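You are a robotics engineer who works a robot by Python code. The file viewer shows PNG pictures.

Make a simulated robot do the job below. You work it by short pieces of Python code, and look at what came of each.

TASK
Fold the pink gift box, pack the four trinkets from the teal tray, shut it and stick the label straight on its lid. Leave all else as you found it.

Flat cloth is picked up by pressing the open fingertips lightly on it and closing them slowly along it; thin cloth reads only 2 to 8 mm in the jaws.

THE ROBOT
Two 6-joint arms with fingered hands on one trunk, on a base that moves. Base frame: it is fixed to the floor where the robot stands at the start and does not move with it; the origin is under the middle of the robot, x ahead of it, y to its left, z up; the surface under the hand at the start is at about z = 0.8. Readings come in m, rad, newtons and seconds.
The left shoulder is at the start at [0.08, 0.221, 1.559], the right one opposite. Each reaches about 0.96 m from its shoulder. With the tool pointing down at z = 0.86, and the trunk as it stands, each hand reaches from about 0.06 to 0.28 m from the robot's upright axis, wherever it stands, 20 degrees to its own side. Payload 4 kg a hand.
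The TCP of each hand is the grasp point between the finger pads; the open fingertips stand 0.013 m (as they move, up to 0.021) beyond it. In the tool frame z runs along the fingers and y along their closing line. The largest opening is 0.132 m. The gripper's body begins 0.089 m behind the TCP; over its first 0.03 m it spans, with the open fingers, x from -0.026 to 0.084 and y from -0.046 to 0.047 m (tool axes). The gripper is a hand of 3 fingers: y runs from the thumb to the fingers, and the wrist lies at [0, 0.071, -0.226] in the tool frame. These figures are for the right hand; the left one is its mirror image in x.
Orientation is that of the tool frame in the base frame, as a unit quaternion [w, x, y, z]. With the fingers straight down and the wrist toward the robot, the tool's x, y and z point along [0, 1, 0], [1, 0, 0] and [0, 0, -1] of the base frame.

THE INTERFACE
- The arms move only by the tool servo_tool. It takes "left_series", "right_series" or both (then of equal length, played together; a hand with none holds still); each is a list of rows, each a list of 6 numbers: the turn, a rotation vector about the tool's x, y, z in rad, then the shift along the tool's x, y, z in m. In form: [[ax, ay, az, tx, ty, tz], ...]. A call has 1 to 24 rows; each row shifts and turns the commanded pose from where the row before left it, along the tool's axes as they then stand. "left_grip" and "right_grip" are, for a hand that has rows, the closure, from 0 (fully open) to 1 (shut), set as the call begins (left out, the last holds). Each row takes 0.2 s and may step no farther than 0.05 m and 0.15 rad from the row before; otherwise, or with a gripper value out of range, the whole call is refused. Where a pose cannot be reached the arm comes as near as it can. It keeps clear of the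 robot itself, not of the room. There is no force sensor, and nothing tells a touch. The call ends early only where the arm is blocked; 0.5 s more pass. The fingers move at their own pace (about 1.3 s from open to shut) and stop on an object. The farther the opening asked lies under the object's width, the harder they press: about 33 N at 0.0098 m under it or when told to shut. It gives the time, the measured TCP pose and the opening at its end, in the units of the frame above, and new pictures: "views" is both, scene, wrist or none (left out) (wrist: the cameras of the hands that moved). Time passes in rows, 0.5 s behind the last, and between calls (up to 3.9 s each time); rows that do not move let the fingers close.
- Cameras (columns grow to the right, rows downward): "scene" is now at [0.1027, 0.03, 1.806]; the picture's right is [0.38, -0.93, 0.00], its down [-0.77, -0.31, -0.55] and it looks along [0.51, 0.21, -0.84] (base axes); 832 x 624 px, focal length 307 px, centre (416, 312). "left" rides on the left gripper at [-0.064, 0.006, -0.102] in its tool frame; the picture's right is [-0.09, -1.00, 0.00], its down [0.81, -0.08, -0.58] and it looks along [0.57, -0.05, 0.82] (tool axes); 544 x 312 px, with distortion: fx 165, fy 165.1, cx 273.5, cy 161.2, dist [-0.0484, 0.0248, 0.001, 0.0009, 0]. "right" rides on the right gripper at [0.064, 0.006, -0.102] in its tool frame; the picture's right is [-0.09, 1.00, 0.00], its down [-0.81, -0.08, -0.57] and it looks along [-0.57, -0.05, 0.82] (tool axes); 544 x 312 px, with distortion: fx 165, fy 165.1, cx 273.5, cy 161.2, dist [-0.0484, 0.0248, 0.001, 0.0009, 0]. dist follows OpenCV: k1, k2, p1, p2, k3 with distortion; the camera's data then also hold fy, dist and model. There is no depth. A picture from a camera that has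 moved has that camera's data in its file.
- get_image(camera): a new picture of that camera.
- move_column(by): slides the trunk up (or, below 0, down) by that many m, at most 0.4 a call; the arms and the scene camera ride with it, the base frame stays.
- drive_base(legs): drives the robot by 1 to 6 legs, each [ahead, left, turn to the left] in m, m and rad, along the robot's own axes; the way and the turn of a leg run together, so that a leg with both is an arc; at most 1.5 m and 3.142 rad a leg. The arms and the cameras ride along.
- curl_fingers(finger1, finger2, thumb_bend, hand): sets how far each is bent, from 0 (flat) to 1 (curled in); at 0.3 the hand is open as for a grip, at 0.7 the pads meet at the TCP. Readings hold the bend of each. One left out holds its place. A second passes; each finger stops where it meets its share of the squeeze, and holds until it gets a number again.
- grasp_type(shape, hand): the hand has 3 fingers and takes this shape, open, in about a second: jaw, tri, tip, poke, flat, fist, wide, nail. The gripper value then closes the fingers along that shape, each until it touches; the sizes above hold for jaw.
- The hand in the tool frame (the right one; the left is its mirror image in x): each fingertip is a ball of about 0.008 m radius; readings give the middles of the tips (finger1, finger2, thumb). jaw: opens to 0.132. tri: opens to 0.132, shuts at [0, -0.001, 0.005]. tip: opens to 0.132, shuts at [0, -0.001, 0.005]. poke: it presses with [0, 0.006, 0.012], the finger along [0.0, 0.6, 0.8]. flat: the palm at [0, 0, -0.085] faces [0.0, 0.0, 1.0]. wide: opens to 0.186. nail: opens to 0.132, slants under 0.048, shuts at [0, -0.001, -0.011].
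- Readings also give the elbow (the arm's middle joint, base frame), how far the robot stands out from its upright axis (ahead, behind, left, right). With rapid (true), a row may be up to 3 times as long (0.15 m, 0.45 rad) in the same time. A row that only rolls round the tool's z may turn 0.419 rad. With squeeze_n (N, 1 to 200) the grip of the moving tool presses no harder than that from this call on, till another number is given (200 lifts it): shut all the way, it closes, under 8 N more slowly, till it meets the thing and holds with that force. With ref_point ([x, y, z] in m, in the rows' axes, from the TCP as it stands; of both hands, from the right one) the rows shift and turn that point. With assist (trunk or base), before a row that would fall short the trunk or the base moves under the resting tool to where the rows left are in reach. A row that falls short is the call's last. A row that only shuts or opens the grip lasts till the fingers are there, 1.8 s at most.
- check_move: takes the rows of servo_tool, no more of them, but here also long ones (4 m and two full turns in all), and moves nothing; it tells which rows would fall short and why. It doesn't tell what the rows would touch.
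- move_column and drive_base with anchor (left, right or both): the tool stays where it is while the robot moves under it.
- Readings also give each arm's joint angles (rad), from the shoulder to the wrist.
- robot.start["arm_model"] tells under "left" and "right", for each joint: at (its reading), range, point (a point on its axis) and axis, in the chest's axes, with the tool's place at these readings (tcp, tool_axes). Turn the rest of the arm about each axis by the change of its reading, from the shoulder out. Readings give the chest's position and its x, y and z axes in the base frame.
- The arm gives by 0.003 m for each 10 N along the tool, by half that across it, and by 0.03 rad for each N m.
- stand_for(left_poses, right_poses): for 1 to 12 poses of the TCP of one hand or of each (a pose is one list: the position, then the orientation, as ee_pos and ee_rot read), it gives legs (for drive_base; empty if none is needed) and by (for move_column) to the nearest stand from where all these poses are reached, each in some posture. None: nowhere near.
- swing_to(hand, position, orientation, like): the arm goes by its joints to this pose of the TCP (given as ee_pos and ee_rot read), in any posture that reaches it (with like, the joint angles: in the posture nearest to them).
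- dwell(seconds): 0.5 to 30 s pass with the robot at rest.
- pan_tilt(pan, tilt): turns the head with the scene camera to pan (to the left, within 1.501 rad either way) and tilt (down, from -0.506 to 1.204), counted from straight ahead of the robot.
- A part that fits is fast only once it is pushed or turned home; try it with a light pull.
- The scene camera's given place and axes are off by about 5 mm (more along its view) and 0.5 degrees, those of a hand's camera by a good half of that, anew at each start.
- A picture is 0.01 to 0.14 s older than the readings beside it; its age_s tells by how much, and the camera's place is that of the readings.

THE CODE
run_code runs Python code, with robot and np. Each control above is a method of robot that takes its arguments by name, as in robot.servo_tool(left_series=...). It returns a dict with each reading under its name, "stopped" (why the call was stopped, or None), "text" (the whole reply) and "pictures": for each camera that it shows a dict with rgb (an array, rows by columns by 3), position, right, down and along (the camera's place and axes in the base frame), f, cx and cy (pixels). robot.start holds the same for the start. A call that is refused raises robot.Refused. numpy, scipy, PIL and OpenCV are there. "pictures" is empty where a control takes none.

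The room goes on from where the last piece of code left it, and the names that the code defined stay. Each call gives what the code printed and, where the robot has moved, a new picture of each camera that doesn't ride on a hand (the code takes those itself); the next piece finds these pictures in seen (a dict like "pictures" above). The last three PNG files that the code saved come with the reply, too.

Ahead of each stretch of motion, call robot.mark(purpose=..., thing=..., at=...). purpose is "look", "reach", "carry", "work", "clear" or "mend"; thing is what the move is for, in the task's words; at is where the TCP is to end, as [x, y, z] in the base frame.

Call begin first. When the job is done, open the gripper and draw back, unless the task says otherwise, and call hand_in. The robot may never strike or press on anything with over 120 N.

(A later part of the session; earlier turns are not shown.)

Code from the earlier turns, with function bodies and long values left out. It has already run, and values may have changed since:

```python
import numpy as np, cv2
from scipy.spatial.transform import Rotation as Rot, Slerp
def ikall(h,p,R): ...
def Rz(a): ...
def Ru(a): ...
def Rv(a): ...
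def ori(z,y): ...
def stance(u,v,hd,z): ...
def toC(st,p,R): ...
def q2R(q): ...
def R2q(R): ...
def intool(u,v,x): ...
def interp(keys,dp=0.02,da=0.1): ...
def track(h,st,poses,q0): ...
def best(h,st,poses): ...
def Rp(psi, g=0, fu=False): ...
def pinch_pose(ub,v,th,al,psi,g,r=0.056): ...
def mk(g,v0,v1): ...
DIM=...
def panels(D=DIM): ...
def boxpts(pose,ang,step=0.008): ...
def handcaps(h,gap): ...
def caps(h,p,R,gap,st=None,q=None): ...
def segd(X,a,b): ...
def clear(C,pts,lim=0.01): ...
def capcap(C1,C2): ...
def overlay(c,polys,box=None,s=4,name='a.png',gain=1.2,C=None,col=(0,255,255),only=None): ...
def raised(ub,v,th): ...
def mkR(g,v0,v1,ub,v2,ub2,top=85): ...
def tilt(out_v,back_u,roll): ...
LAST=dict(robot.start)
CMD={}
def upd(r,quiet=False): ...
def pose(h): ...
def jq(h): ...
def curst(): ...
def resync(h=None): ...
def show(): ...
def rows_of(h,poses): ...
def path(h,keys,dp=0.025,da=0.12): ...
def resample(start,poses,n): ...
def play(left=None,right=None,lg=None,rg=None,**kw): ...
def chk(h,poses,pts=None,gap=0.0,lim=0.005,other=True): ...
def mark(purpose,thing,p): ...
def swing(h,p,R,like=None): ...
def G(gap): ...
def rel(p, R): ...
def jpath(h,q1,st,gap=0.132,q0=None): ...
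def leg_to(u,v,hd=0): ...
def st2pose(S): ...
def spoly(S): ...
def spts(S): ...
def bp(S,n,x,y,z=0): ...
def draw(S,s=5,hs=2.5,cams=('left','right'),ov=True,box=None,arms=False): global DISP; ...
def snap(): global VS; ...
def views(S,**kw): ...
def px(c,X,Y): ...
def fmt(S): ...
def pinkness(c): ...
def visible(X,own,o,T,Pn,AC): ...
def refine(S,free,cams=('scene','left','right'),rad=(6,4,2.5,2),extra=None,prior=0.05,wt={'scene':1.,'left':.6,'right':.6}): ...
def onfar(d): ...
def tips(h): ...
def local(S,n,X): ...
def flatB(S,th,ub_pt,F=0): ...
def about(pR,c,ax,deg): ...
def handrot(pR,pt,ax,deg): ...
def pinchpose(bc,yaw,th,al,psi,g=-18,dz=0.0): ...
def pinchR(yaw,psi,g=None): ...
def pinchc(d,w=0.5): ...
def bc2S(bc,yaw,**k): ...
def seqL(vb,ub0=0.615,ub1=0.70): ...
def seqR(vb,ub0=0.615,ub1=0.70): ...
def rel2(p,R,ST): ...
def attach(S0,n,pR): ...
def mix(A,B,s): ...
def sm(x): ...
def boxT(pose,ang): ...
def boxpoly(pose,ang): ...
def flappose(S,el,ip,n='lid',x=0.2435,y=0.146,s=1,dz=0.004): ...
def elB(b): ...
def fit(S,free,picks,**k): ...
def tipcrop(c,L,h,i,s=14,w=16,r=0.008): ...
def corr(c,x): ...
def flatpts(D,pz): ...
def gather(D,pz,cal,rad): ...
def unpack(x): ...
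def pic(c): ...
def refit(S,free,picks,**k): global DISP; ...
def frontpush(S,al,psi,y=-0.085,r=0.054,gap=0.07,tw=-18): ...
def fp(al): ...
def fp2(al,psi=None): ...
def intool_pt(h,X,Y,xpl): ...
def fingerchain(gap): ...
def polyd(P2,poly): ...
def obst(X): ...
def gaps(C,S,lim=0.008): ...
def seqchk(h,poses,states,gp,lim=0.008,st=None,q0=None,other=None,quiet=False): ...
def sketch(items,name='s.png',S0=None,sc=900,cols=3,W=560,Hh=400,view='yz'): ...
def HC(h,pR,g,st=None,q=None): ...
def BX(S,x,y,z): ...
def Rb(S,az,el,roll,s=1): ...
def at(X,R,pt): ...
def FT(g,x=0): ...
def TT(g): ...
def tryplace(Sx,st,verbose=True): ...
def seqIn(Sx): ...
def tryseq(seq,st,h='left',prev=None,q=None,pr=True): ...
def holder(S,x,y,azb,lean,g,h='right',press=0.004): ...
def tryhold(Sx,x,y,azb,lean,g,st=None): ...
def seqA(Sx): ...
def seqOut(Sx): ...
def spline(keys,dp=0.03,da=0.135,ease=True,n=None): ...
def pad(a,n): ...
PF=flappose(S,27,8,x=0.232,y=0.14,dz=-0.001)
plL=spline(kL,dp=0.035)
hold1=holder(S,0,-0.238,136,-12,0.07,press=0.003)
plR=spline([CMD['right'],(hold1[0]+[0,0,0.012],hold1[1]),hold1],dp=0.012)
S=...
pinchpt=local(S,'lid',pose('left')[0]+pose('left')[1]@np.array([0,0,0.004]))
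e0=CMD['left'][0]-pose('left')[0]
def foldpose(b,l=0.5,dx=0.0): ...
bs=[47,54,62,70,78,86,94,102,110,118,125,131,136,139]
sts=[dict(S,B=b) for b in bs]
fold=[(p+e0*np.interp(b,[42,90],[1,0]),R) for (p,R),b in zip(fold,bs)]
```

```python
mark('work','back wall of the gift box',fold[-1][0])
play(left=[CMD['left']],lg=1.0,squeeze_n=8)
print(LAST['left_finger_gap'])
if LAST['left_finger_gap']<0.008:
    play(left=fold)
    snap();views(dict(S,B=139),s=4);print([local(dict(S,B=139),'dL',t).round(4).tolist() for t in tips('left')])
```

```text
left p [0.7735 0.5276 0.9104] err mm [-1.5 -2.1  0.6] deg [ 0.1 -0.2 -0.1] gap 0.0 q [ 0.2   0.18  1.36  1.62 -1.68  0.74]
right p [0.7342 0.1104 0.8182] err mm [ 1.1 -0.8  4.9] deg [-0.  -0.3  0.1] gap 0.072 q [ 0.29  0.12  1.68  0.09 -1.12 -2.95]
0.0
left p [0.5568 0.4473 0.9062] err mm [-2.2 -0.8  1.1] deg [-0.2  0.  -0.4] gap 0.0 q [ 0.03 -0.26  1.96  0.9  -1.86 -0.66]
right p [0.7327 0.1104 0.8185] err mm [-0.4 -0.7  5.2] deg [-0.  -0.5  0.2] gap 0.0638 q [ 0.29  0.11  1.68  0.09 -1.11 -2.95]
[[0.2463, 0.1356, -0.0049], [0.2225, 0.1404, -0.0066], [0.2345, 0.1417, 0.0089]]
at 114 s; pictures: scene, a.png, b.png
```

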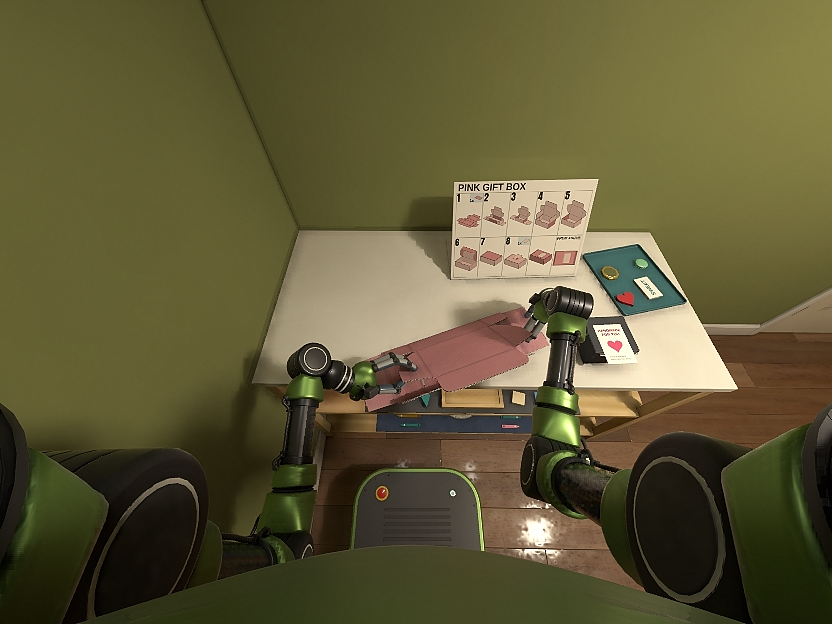

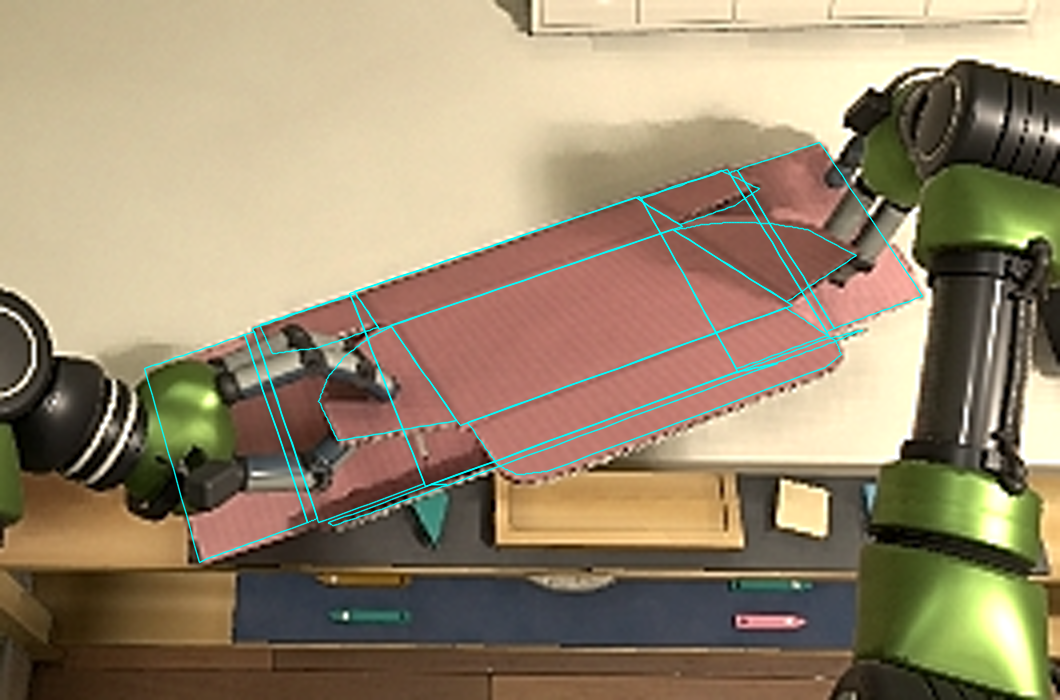

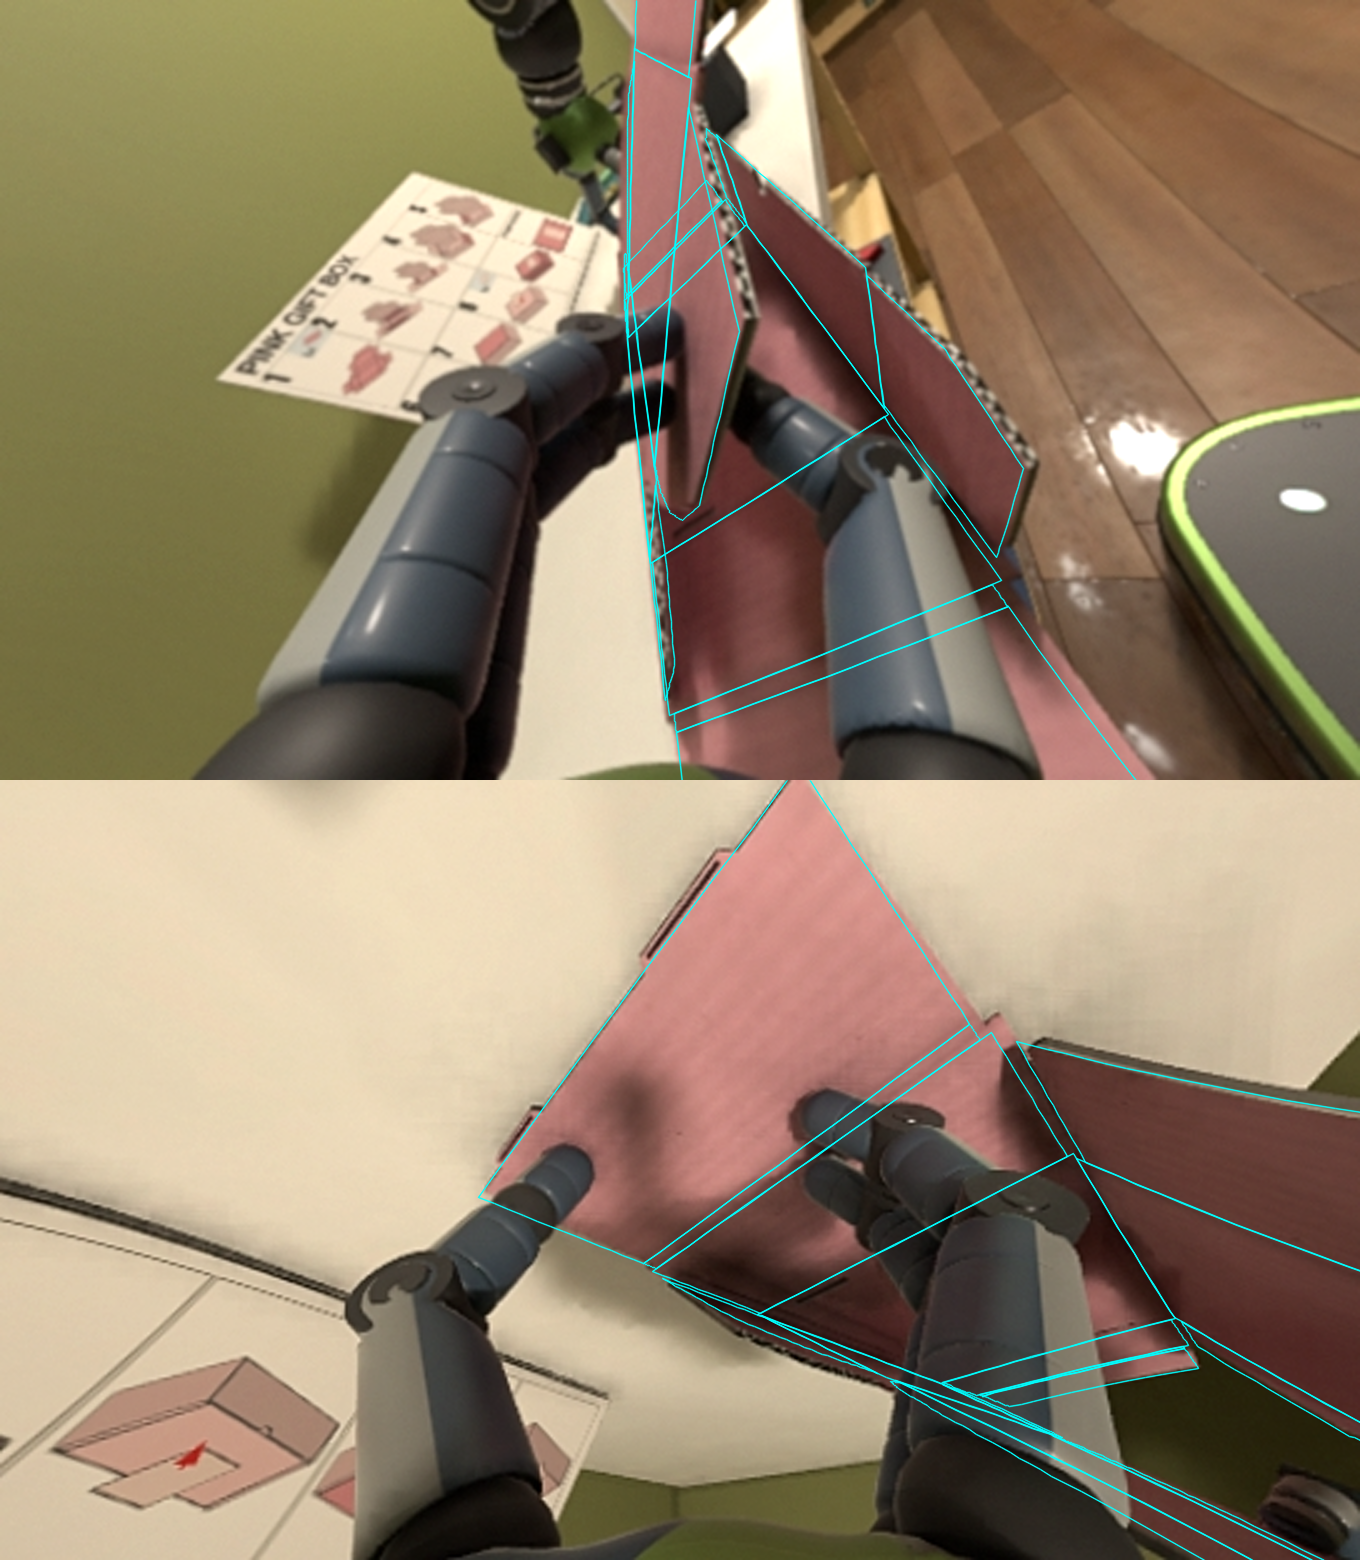

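```python
back=[foldpose(b,l=1.5,dx=0.0006) for b in (134,126,118,110,102,94,86,78,71,66,63)]
S.update(B=62,lid=0.5,F=71)
def earpt(S,n,e,rho,h,off=0.0105):
    """centre of a fingertip that touches the outer face of ear n"""
    s=1 if n[2]=='L' else -1;f=1 if n[1]=='B' else -1
    return bp(dict(S,**{n:e}),n,f*(DIM['a']+h),s*(0.1151+rho),-off)
gE=0.035
def earB(e,th,rho=0.055,h=0.036,off=0.0105,az=None,el=None):
    R=Rb(S,np.interp(e,[0,90,135],[20,10,12]) if az is None else az,np.interp(e,[0,90],[26,32]) if el is None else el,np.interp(e,[0,60],[108,92]))
    return at(earpt(dict(S,B=th),'eBL',e,rho,h,off),R,FT(gE,0))
preB=earB(0,62,off=0.024)
slide=spline([back[-1],(back[-1][0]+Rz(S['yaw'])@np.array([-0.004,0.012,-0.012]),back[-1][1]),preB],dp=0.022)
qs=seqchk('left',back,[dict(S,B=b) for b in (134,126,118,110,102,94,86,78,71,66,63)],0.003,lim=-0.002)
qs=seqchk('left',slide,S,gE,lim=0.012,q0=qs[-1])
es=[0,0,12,30,50,70,90,108,122,133];ths=[63,70,74,76,77,77,77,76,75,74]
pushB=[earB(e,t) for e,t in zip(es,ths)];stsB=[dict(S,B=t,eBL=e) for e,t in zip(es,ths)]
qs=seqchk('left',pushB,stsB,gE,lim=0.01,q0=qs[-1])
it=[]
for i in (0,5,9):
    for v_ in('yz','xz','xy'): it.append((stsB[i],[caps('left',*pushB[i],gE,curst(),qs[i])],v_))
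sketch(it,sc=1100)
```

```text
left 11 rows; ikerr 0.0000 margin [1.68 0.91 0.63 1.31 0.09 2.4 ] max step 0.15 other (9,) q end [ 0.19  0.09  1.56  1.56 -1.77  0.56]
    ('f12', 'dL') rows 0-10 min -2.9 mm at 10
    ('f22', 'dL') rows 0-10 min -2.4 mm at 0
left 7 rows; ikerr 0.0000 margin [1.65 1.1  1.02 1.31 0.21 2.47] max step 0.04 other (9,) q end [ 0.19 -0.06  1.49  1.39 -1.7   0.37]
    ('f12', 'dL') rows 0-2 min 11.0 mm at 0
    ('f22', 'dL') rows 0-1 min 11.8 mm at 0
    ('f22', 'eBL') rows 4-4 min 11.8 mm at 4
    ('f11', 'eBL') rows 6-6 min 11.9 mm at 6
    ('f21', 'table') rows 6-6 min 9.2 mm at 6
    ('f22', 'table') rows 6-6 min 4.3 mm at 6
left 10 rows; ikerr 0.0000 margin [1.69 0.98 0.81 1.46 0.2  2.59] max step 0.07 other (9,) q end [-0.12 -0.09  1.71  1.18 -1.67  0.41]
    ('f11', 'eBL') rows 0-9 min -0.6 mm at 0
    ('f12', 'eBL') rows 0-9 min -6.7 mm at 6
    ('f21', 'eBL') rows 0-2 min 3.7 mm at 1
    ('f22', 'eBL') rows 0-9 min -1.9 mm at 1
at 114 s; pictures: s.png
```

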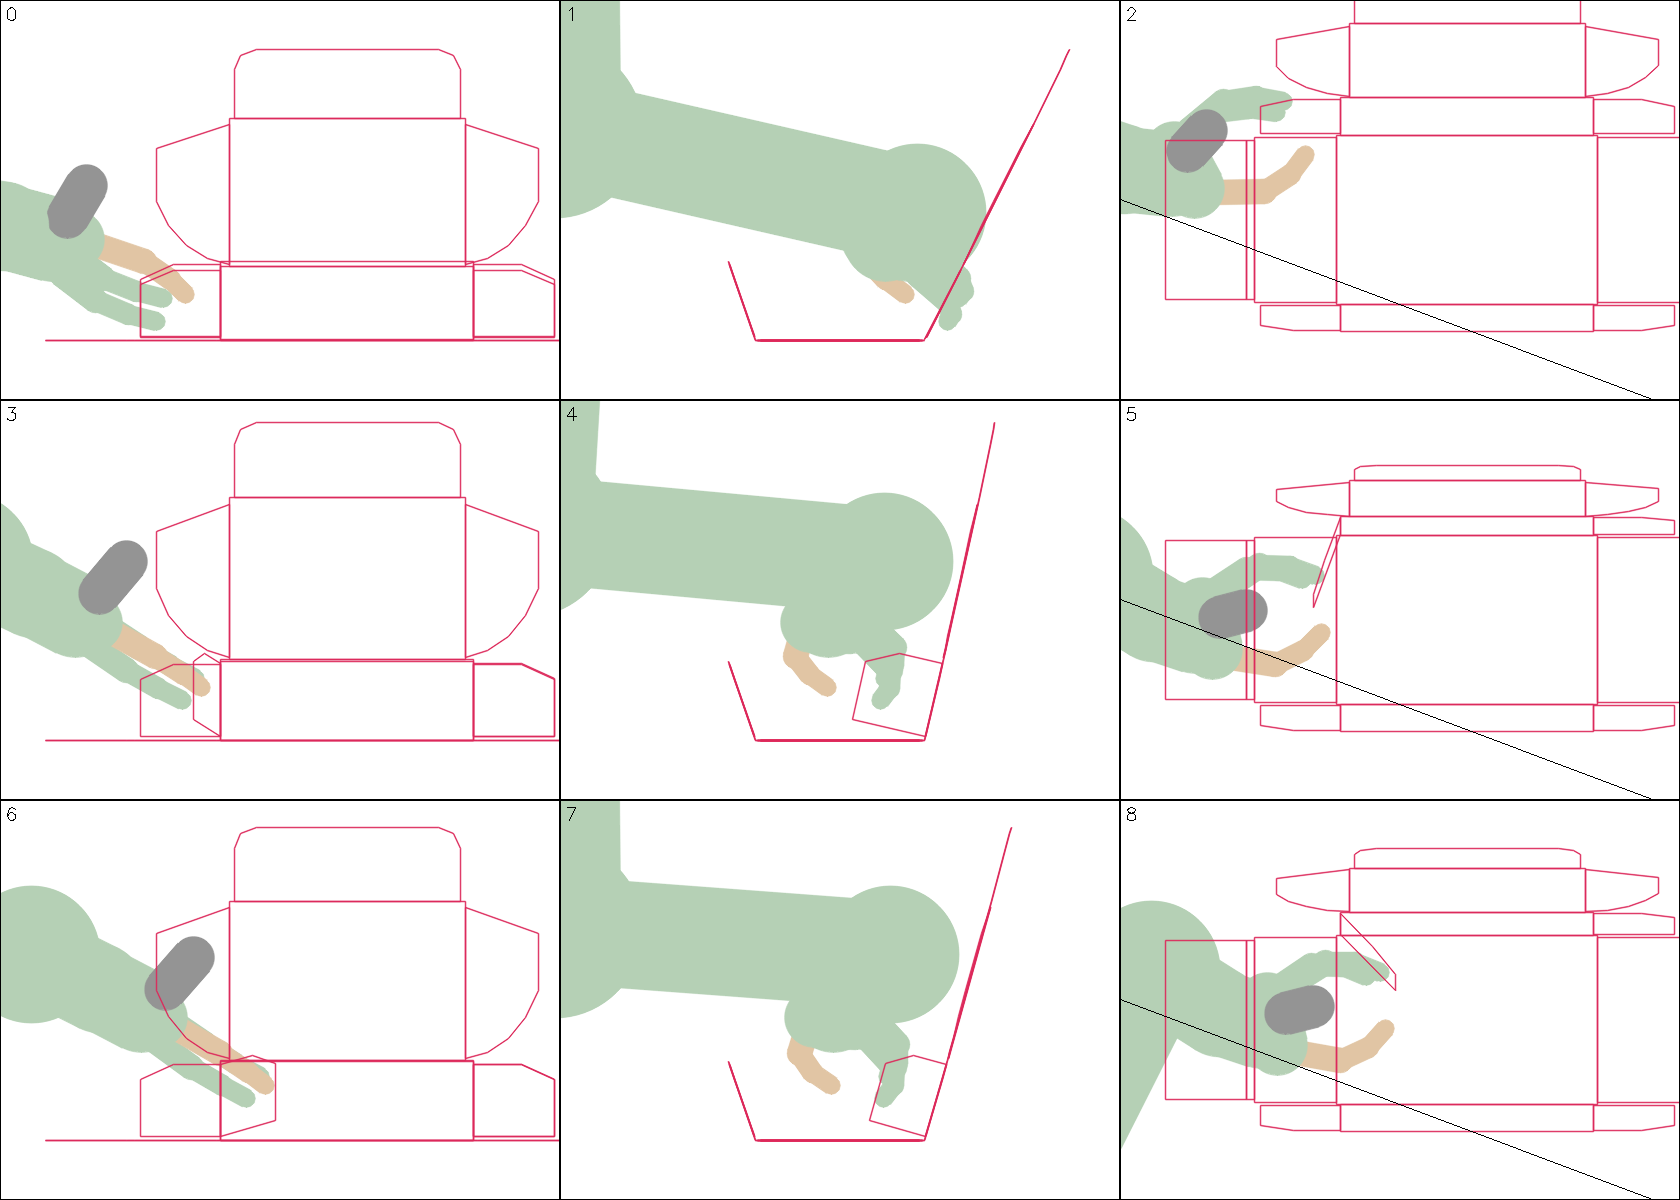

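```python
def earB(e,th,rho=0.055,h=None,off=0.0105,az=None,el=None):
    R=Rb(S,np.interp(e,[0,90,135],[18,10,10]) if az is None else az,np.interp(e,[0,90],[25,30]) if el is None else el,np.interp(e,[0,60],[106,92]))
    return at(earpt(dict(S,B=th),'eBL',e,rho,np.interp(e,[0,70],[0.054,0.043]) if h is None else h,off),R,FT(gE,-0.012))
preB=earB(0,62,off=0.024)
slide=spline([back[-1],(back[-1][0]+Rz(S['yaw'])@np.array([-0.004,0.010,-0.010]),back[-1][1]),preB],dp=0.022)
mark('work','back wall of the gift box',back[-1][0])
play(left=back)
seqchk('left',slide,S,gE,lim=0.012)
mark('reach','left back ear of the gift box',preB[0])
play(left=slide,lg=G(gE),squeeze_n=200)
snap();views(S,s=4)
```

```text
left p [0.7292 0.5117 0.9438] err mm [-3.  -0.5  1. ] deg [-0.3  0.  -0.2] gap 0.0 q [ 0.18  0.08  1.59  1.56 -1.77  0.56]
right p [0.7327 0.1104 0.8185] err mm [-0.4 -0.7  5.2] deg [-0.  -0.5  0.2] gap 0.0636 q [ 0.29  0.11  1.69  0.09 -1.11 -2.95]
left 7 rows; ikerr 0.0000 margin [1.65 1.12 1.01 1.31 0.21 2.46] max step 0.04 other (9,) q end [ 0.21 -0.03  1.48  1.38 -1.77  0.33]
    ('f12', 'dL') rows 0-2 min 9.4 mm at 2
    ('f22', 'dL') rows 0-1 min 10.6 mm at 1
    ('f22', 'eBL') rows 4-4 min 11.3 mm at 4
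    ('f12', 'eBL') rows 5-5 min 11.8 mm at 5
    ('f22', 'table') rows 6-6 min 9.5 mm at 6
left p [0.6764 0.5156 0.8388] err mm [-1.2 -2.1  1.4] deg [-0.1  0.  -0.3] gap 0.0347 q [ 0.21 -0.04  1.5   1.38 -1.76  0.33]
right p [0.7326 0.1104 0.8185] err mm [-0.5 -0.7  5.2] deg [-0.  -0.5  0.3] gap 0.0643 q [ 0.29  0.11  1.69  0.09 -1.11 -2.95]
at 119 s; pictures: scene, a.png, b.png
```

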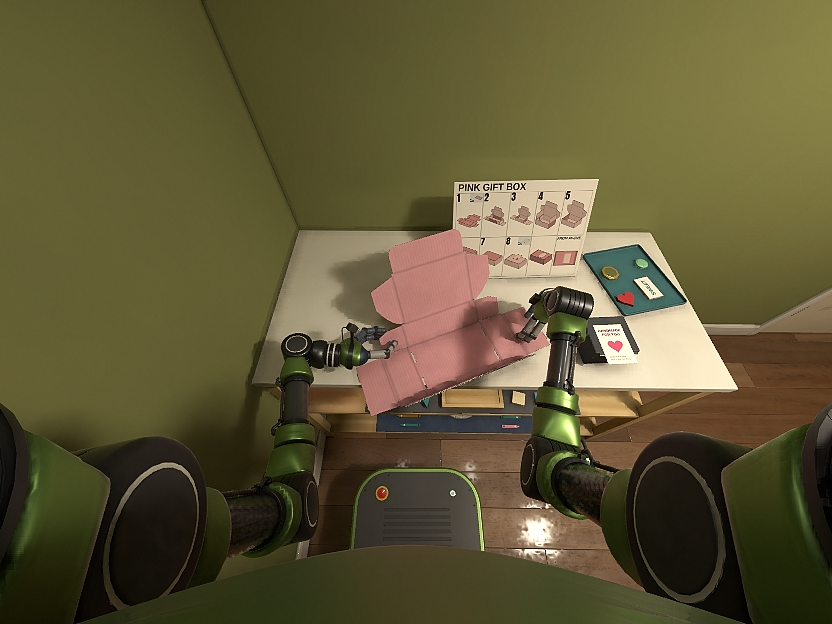

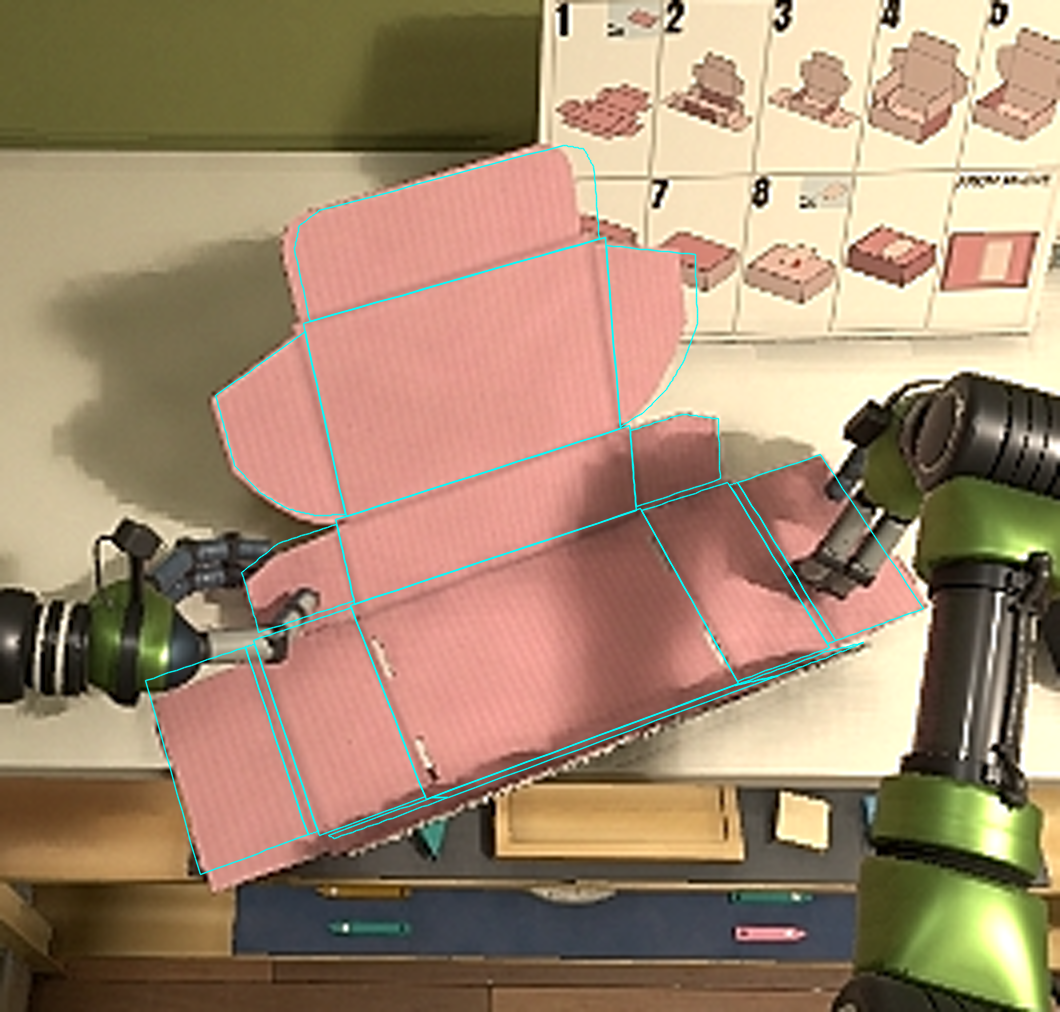

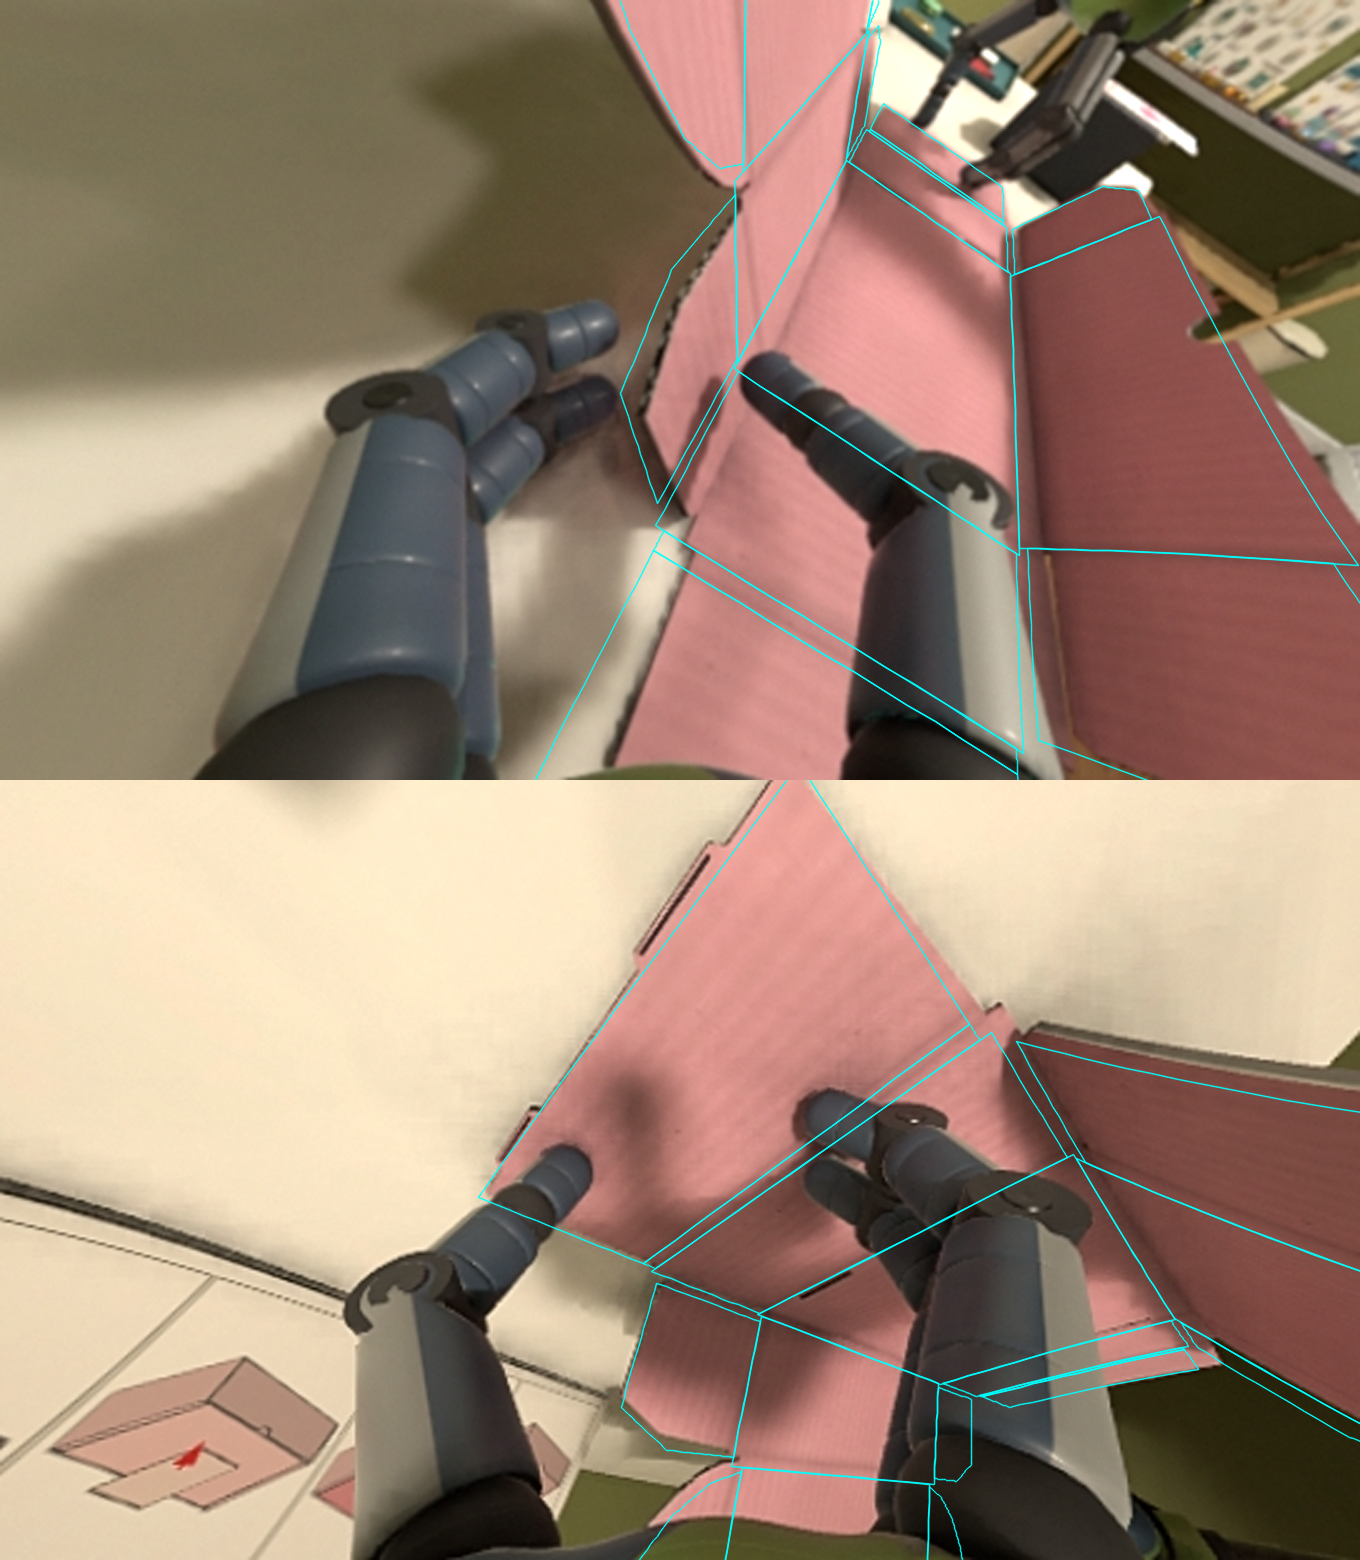

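```python
S=fit(dict(S,B=57,yaw=22),['u','v','yaw','F','B','lid'],[('scene','lid',2,302,323),('scene','lid',3,590,235),('scene','dL',5,211,399),('scene','IR',2,821,456),('scene','IL',2,152,696),('scene','IL',3,212,892),
 ('left','eBL',2,650,412),('left','eBL',1,690,516),('left','dL',0,746,183),('left','F',3,1160,213),('left','F',('e',2),1300,440),('left','base',('e',3),1030,400),('left','IL',('e',1),640,690),
 ('right','IR',2,484,1185),('right','eBR',2,625,1405),('right','eFR',1,1028,1036),('scene','F',('e',2),560,768),('scene','F',('e',2),760,688)])
print([local(S,'eBL',t).round(4).tolist() for t in tips('left')])
views(S,s=4)
```

```text
fit rms 1.50 {'u': 0.6402, 'v': 0.3218, 'z': 0.803, 'yaw': 21.8, 'pitch': 0.0, 'roll': 0.0, 'F': 73.6, 'B': 56.7, 'lid': -1.1, 'dL': 0.9, 'SL': 0.0, 'T': 0.7, 'dR': 0.5, 'eFR': 0.0}
   res [-1.3  0.3  0.1 -0.   0.5 -0.2  0.5  0.1 -0.1  0.3 -0.   0.2 -1.   1.4 -0.2  1.7  1.9 -0.3  1.4  0.   0.6  1.  -1.4 -2.7  2.5 -2.  -2.   0.1 -6.7  0.5  0.3]
[[0.1395, 0.1682, -0.0276], [0.117, 0.1761, -0.0306], [0.1147, 0.1533, 0.0168]]
at 119 s; pictures: a.png, b.png
```

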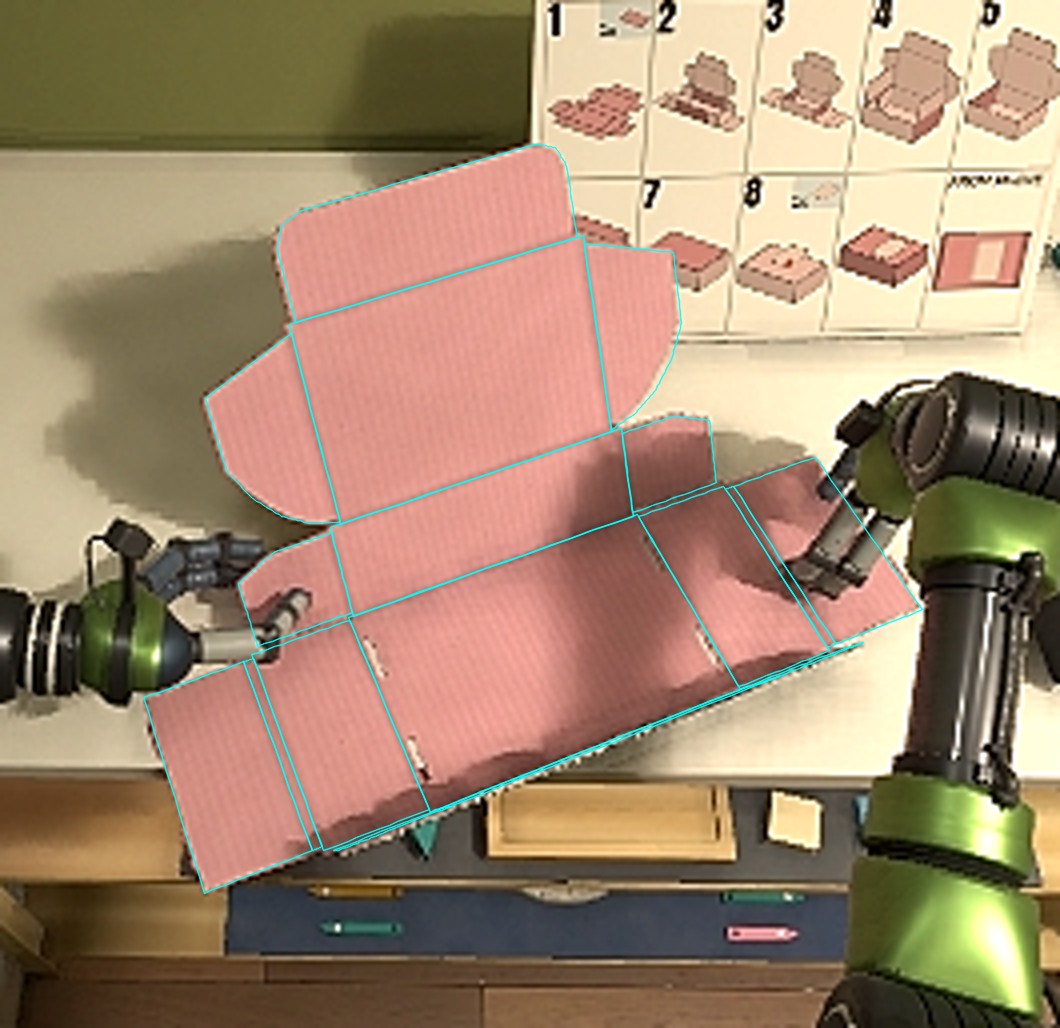

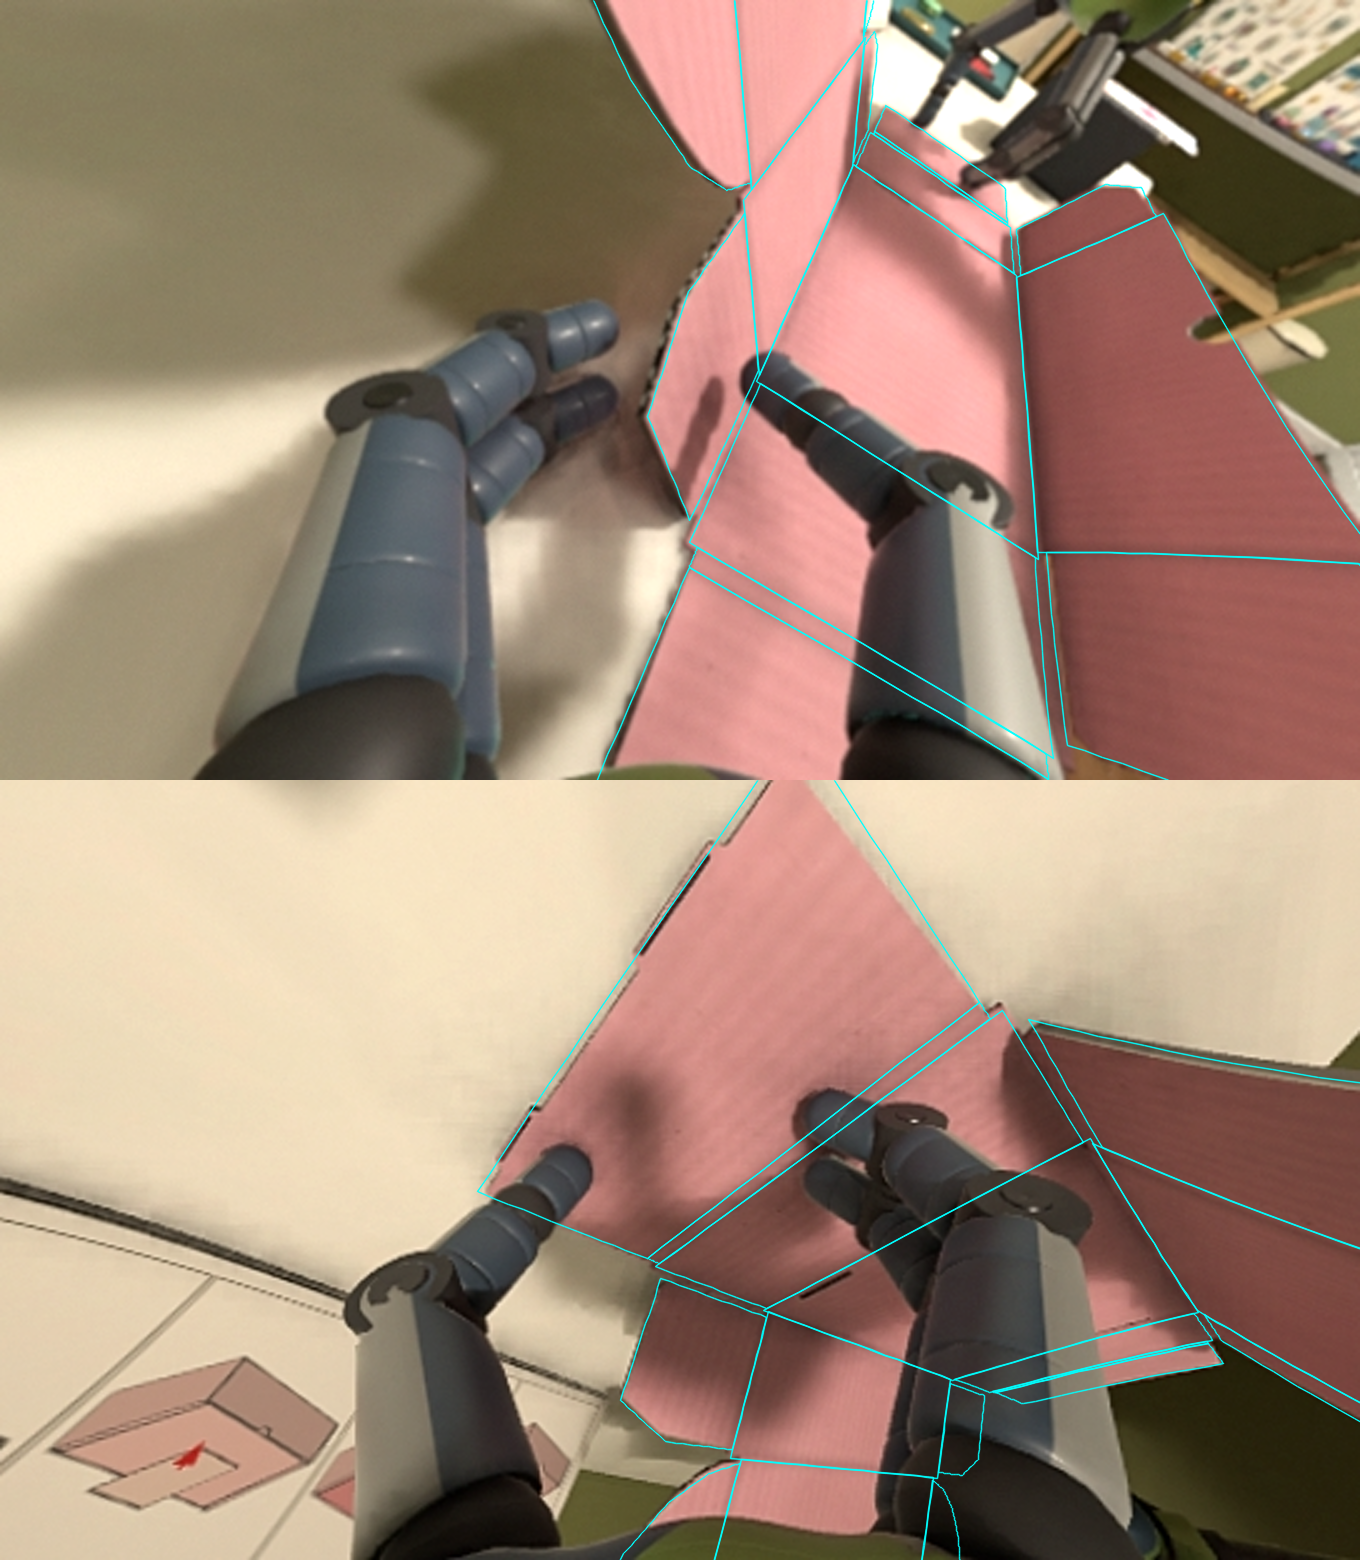

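```python
S.update(lid=0,F=73)
es=[0,0,10,28,48,68,88,105,119,129];ths=[58,66,71,73,74,74,74,73,72,71]
pushB=[earB(e,t,rho=0.053) for e,t in zip(es,ths)];stsB=[dict(S,B=t,eBL=e) for e,t in zip(es,ths)]
qs=seqchk('left',pushB,stsB,gE,lim=0.008)
print([round(np.linalg.norm(a[0]-b[0]),4) for a,b in zip([CMD['left']]+pushB,pushB)],[round(Rot.from_matrix(a[1].T@b[1]).magnitude(),3) for a,b in zip([CMD['left']]+pushB,pushB)])
mark('work','left back ear of the gift box',pushB[-1][0])
play(left=pushB)
snap();views(stsB[-1],s=4)
```

```text
left 10 rows; ikerr 0.0001 margin [1.68 0.95 0.8  1.47 0.21 2.64] max step 0.06 other (9,) q end [-0.09 -0.12  1.71  1.2  -1.69  0.35]
    ('f11', 'eBL') rows 0-2 min 1.5 mm at 0
    ('f12', 'eBL') rows 0-9 min -0.5 mm at 7
    ('f21', 'eBL') rows 0-1 min 6.0 mm at 1
    ('f22', 'eBL') rows 0-9 min -0.5 mm at 1
[np.float64(0.0215), np.float64(0.0077), np.float64(0.0139), np.float64(0.0184), np.float64(0.0185), np.float64(0.0175), np.float64(0.0178), np.float64(0.0159), np.float64(0.0134), np.float64(0.0098)] [0.021, 0.0, 0.05, 0.091, 0.101, 0.072, 0.037, 0.004, 0.0, 0.0]
left p [0.6199 0.4154 0.8524] err mm [-2.5 -1.8  0.3] deg [ 0.2 -0.1  0.1] gap 0.0342 q [-0.11 -0.14  1.73  1.2  -1.68  0.36]
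right p [0.7329 0.11   0.8184] err mm [-0.2 -1.1  5.1] deg [-0.  -0.5  0.3] gap 0.0663 q [ 0.29  0.11  1.69  0.09 -1.11 -2.95]
at 122 s; pictures: scene, a.png, b.png
```

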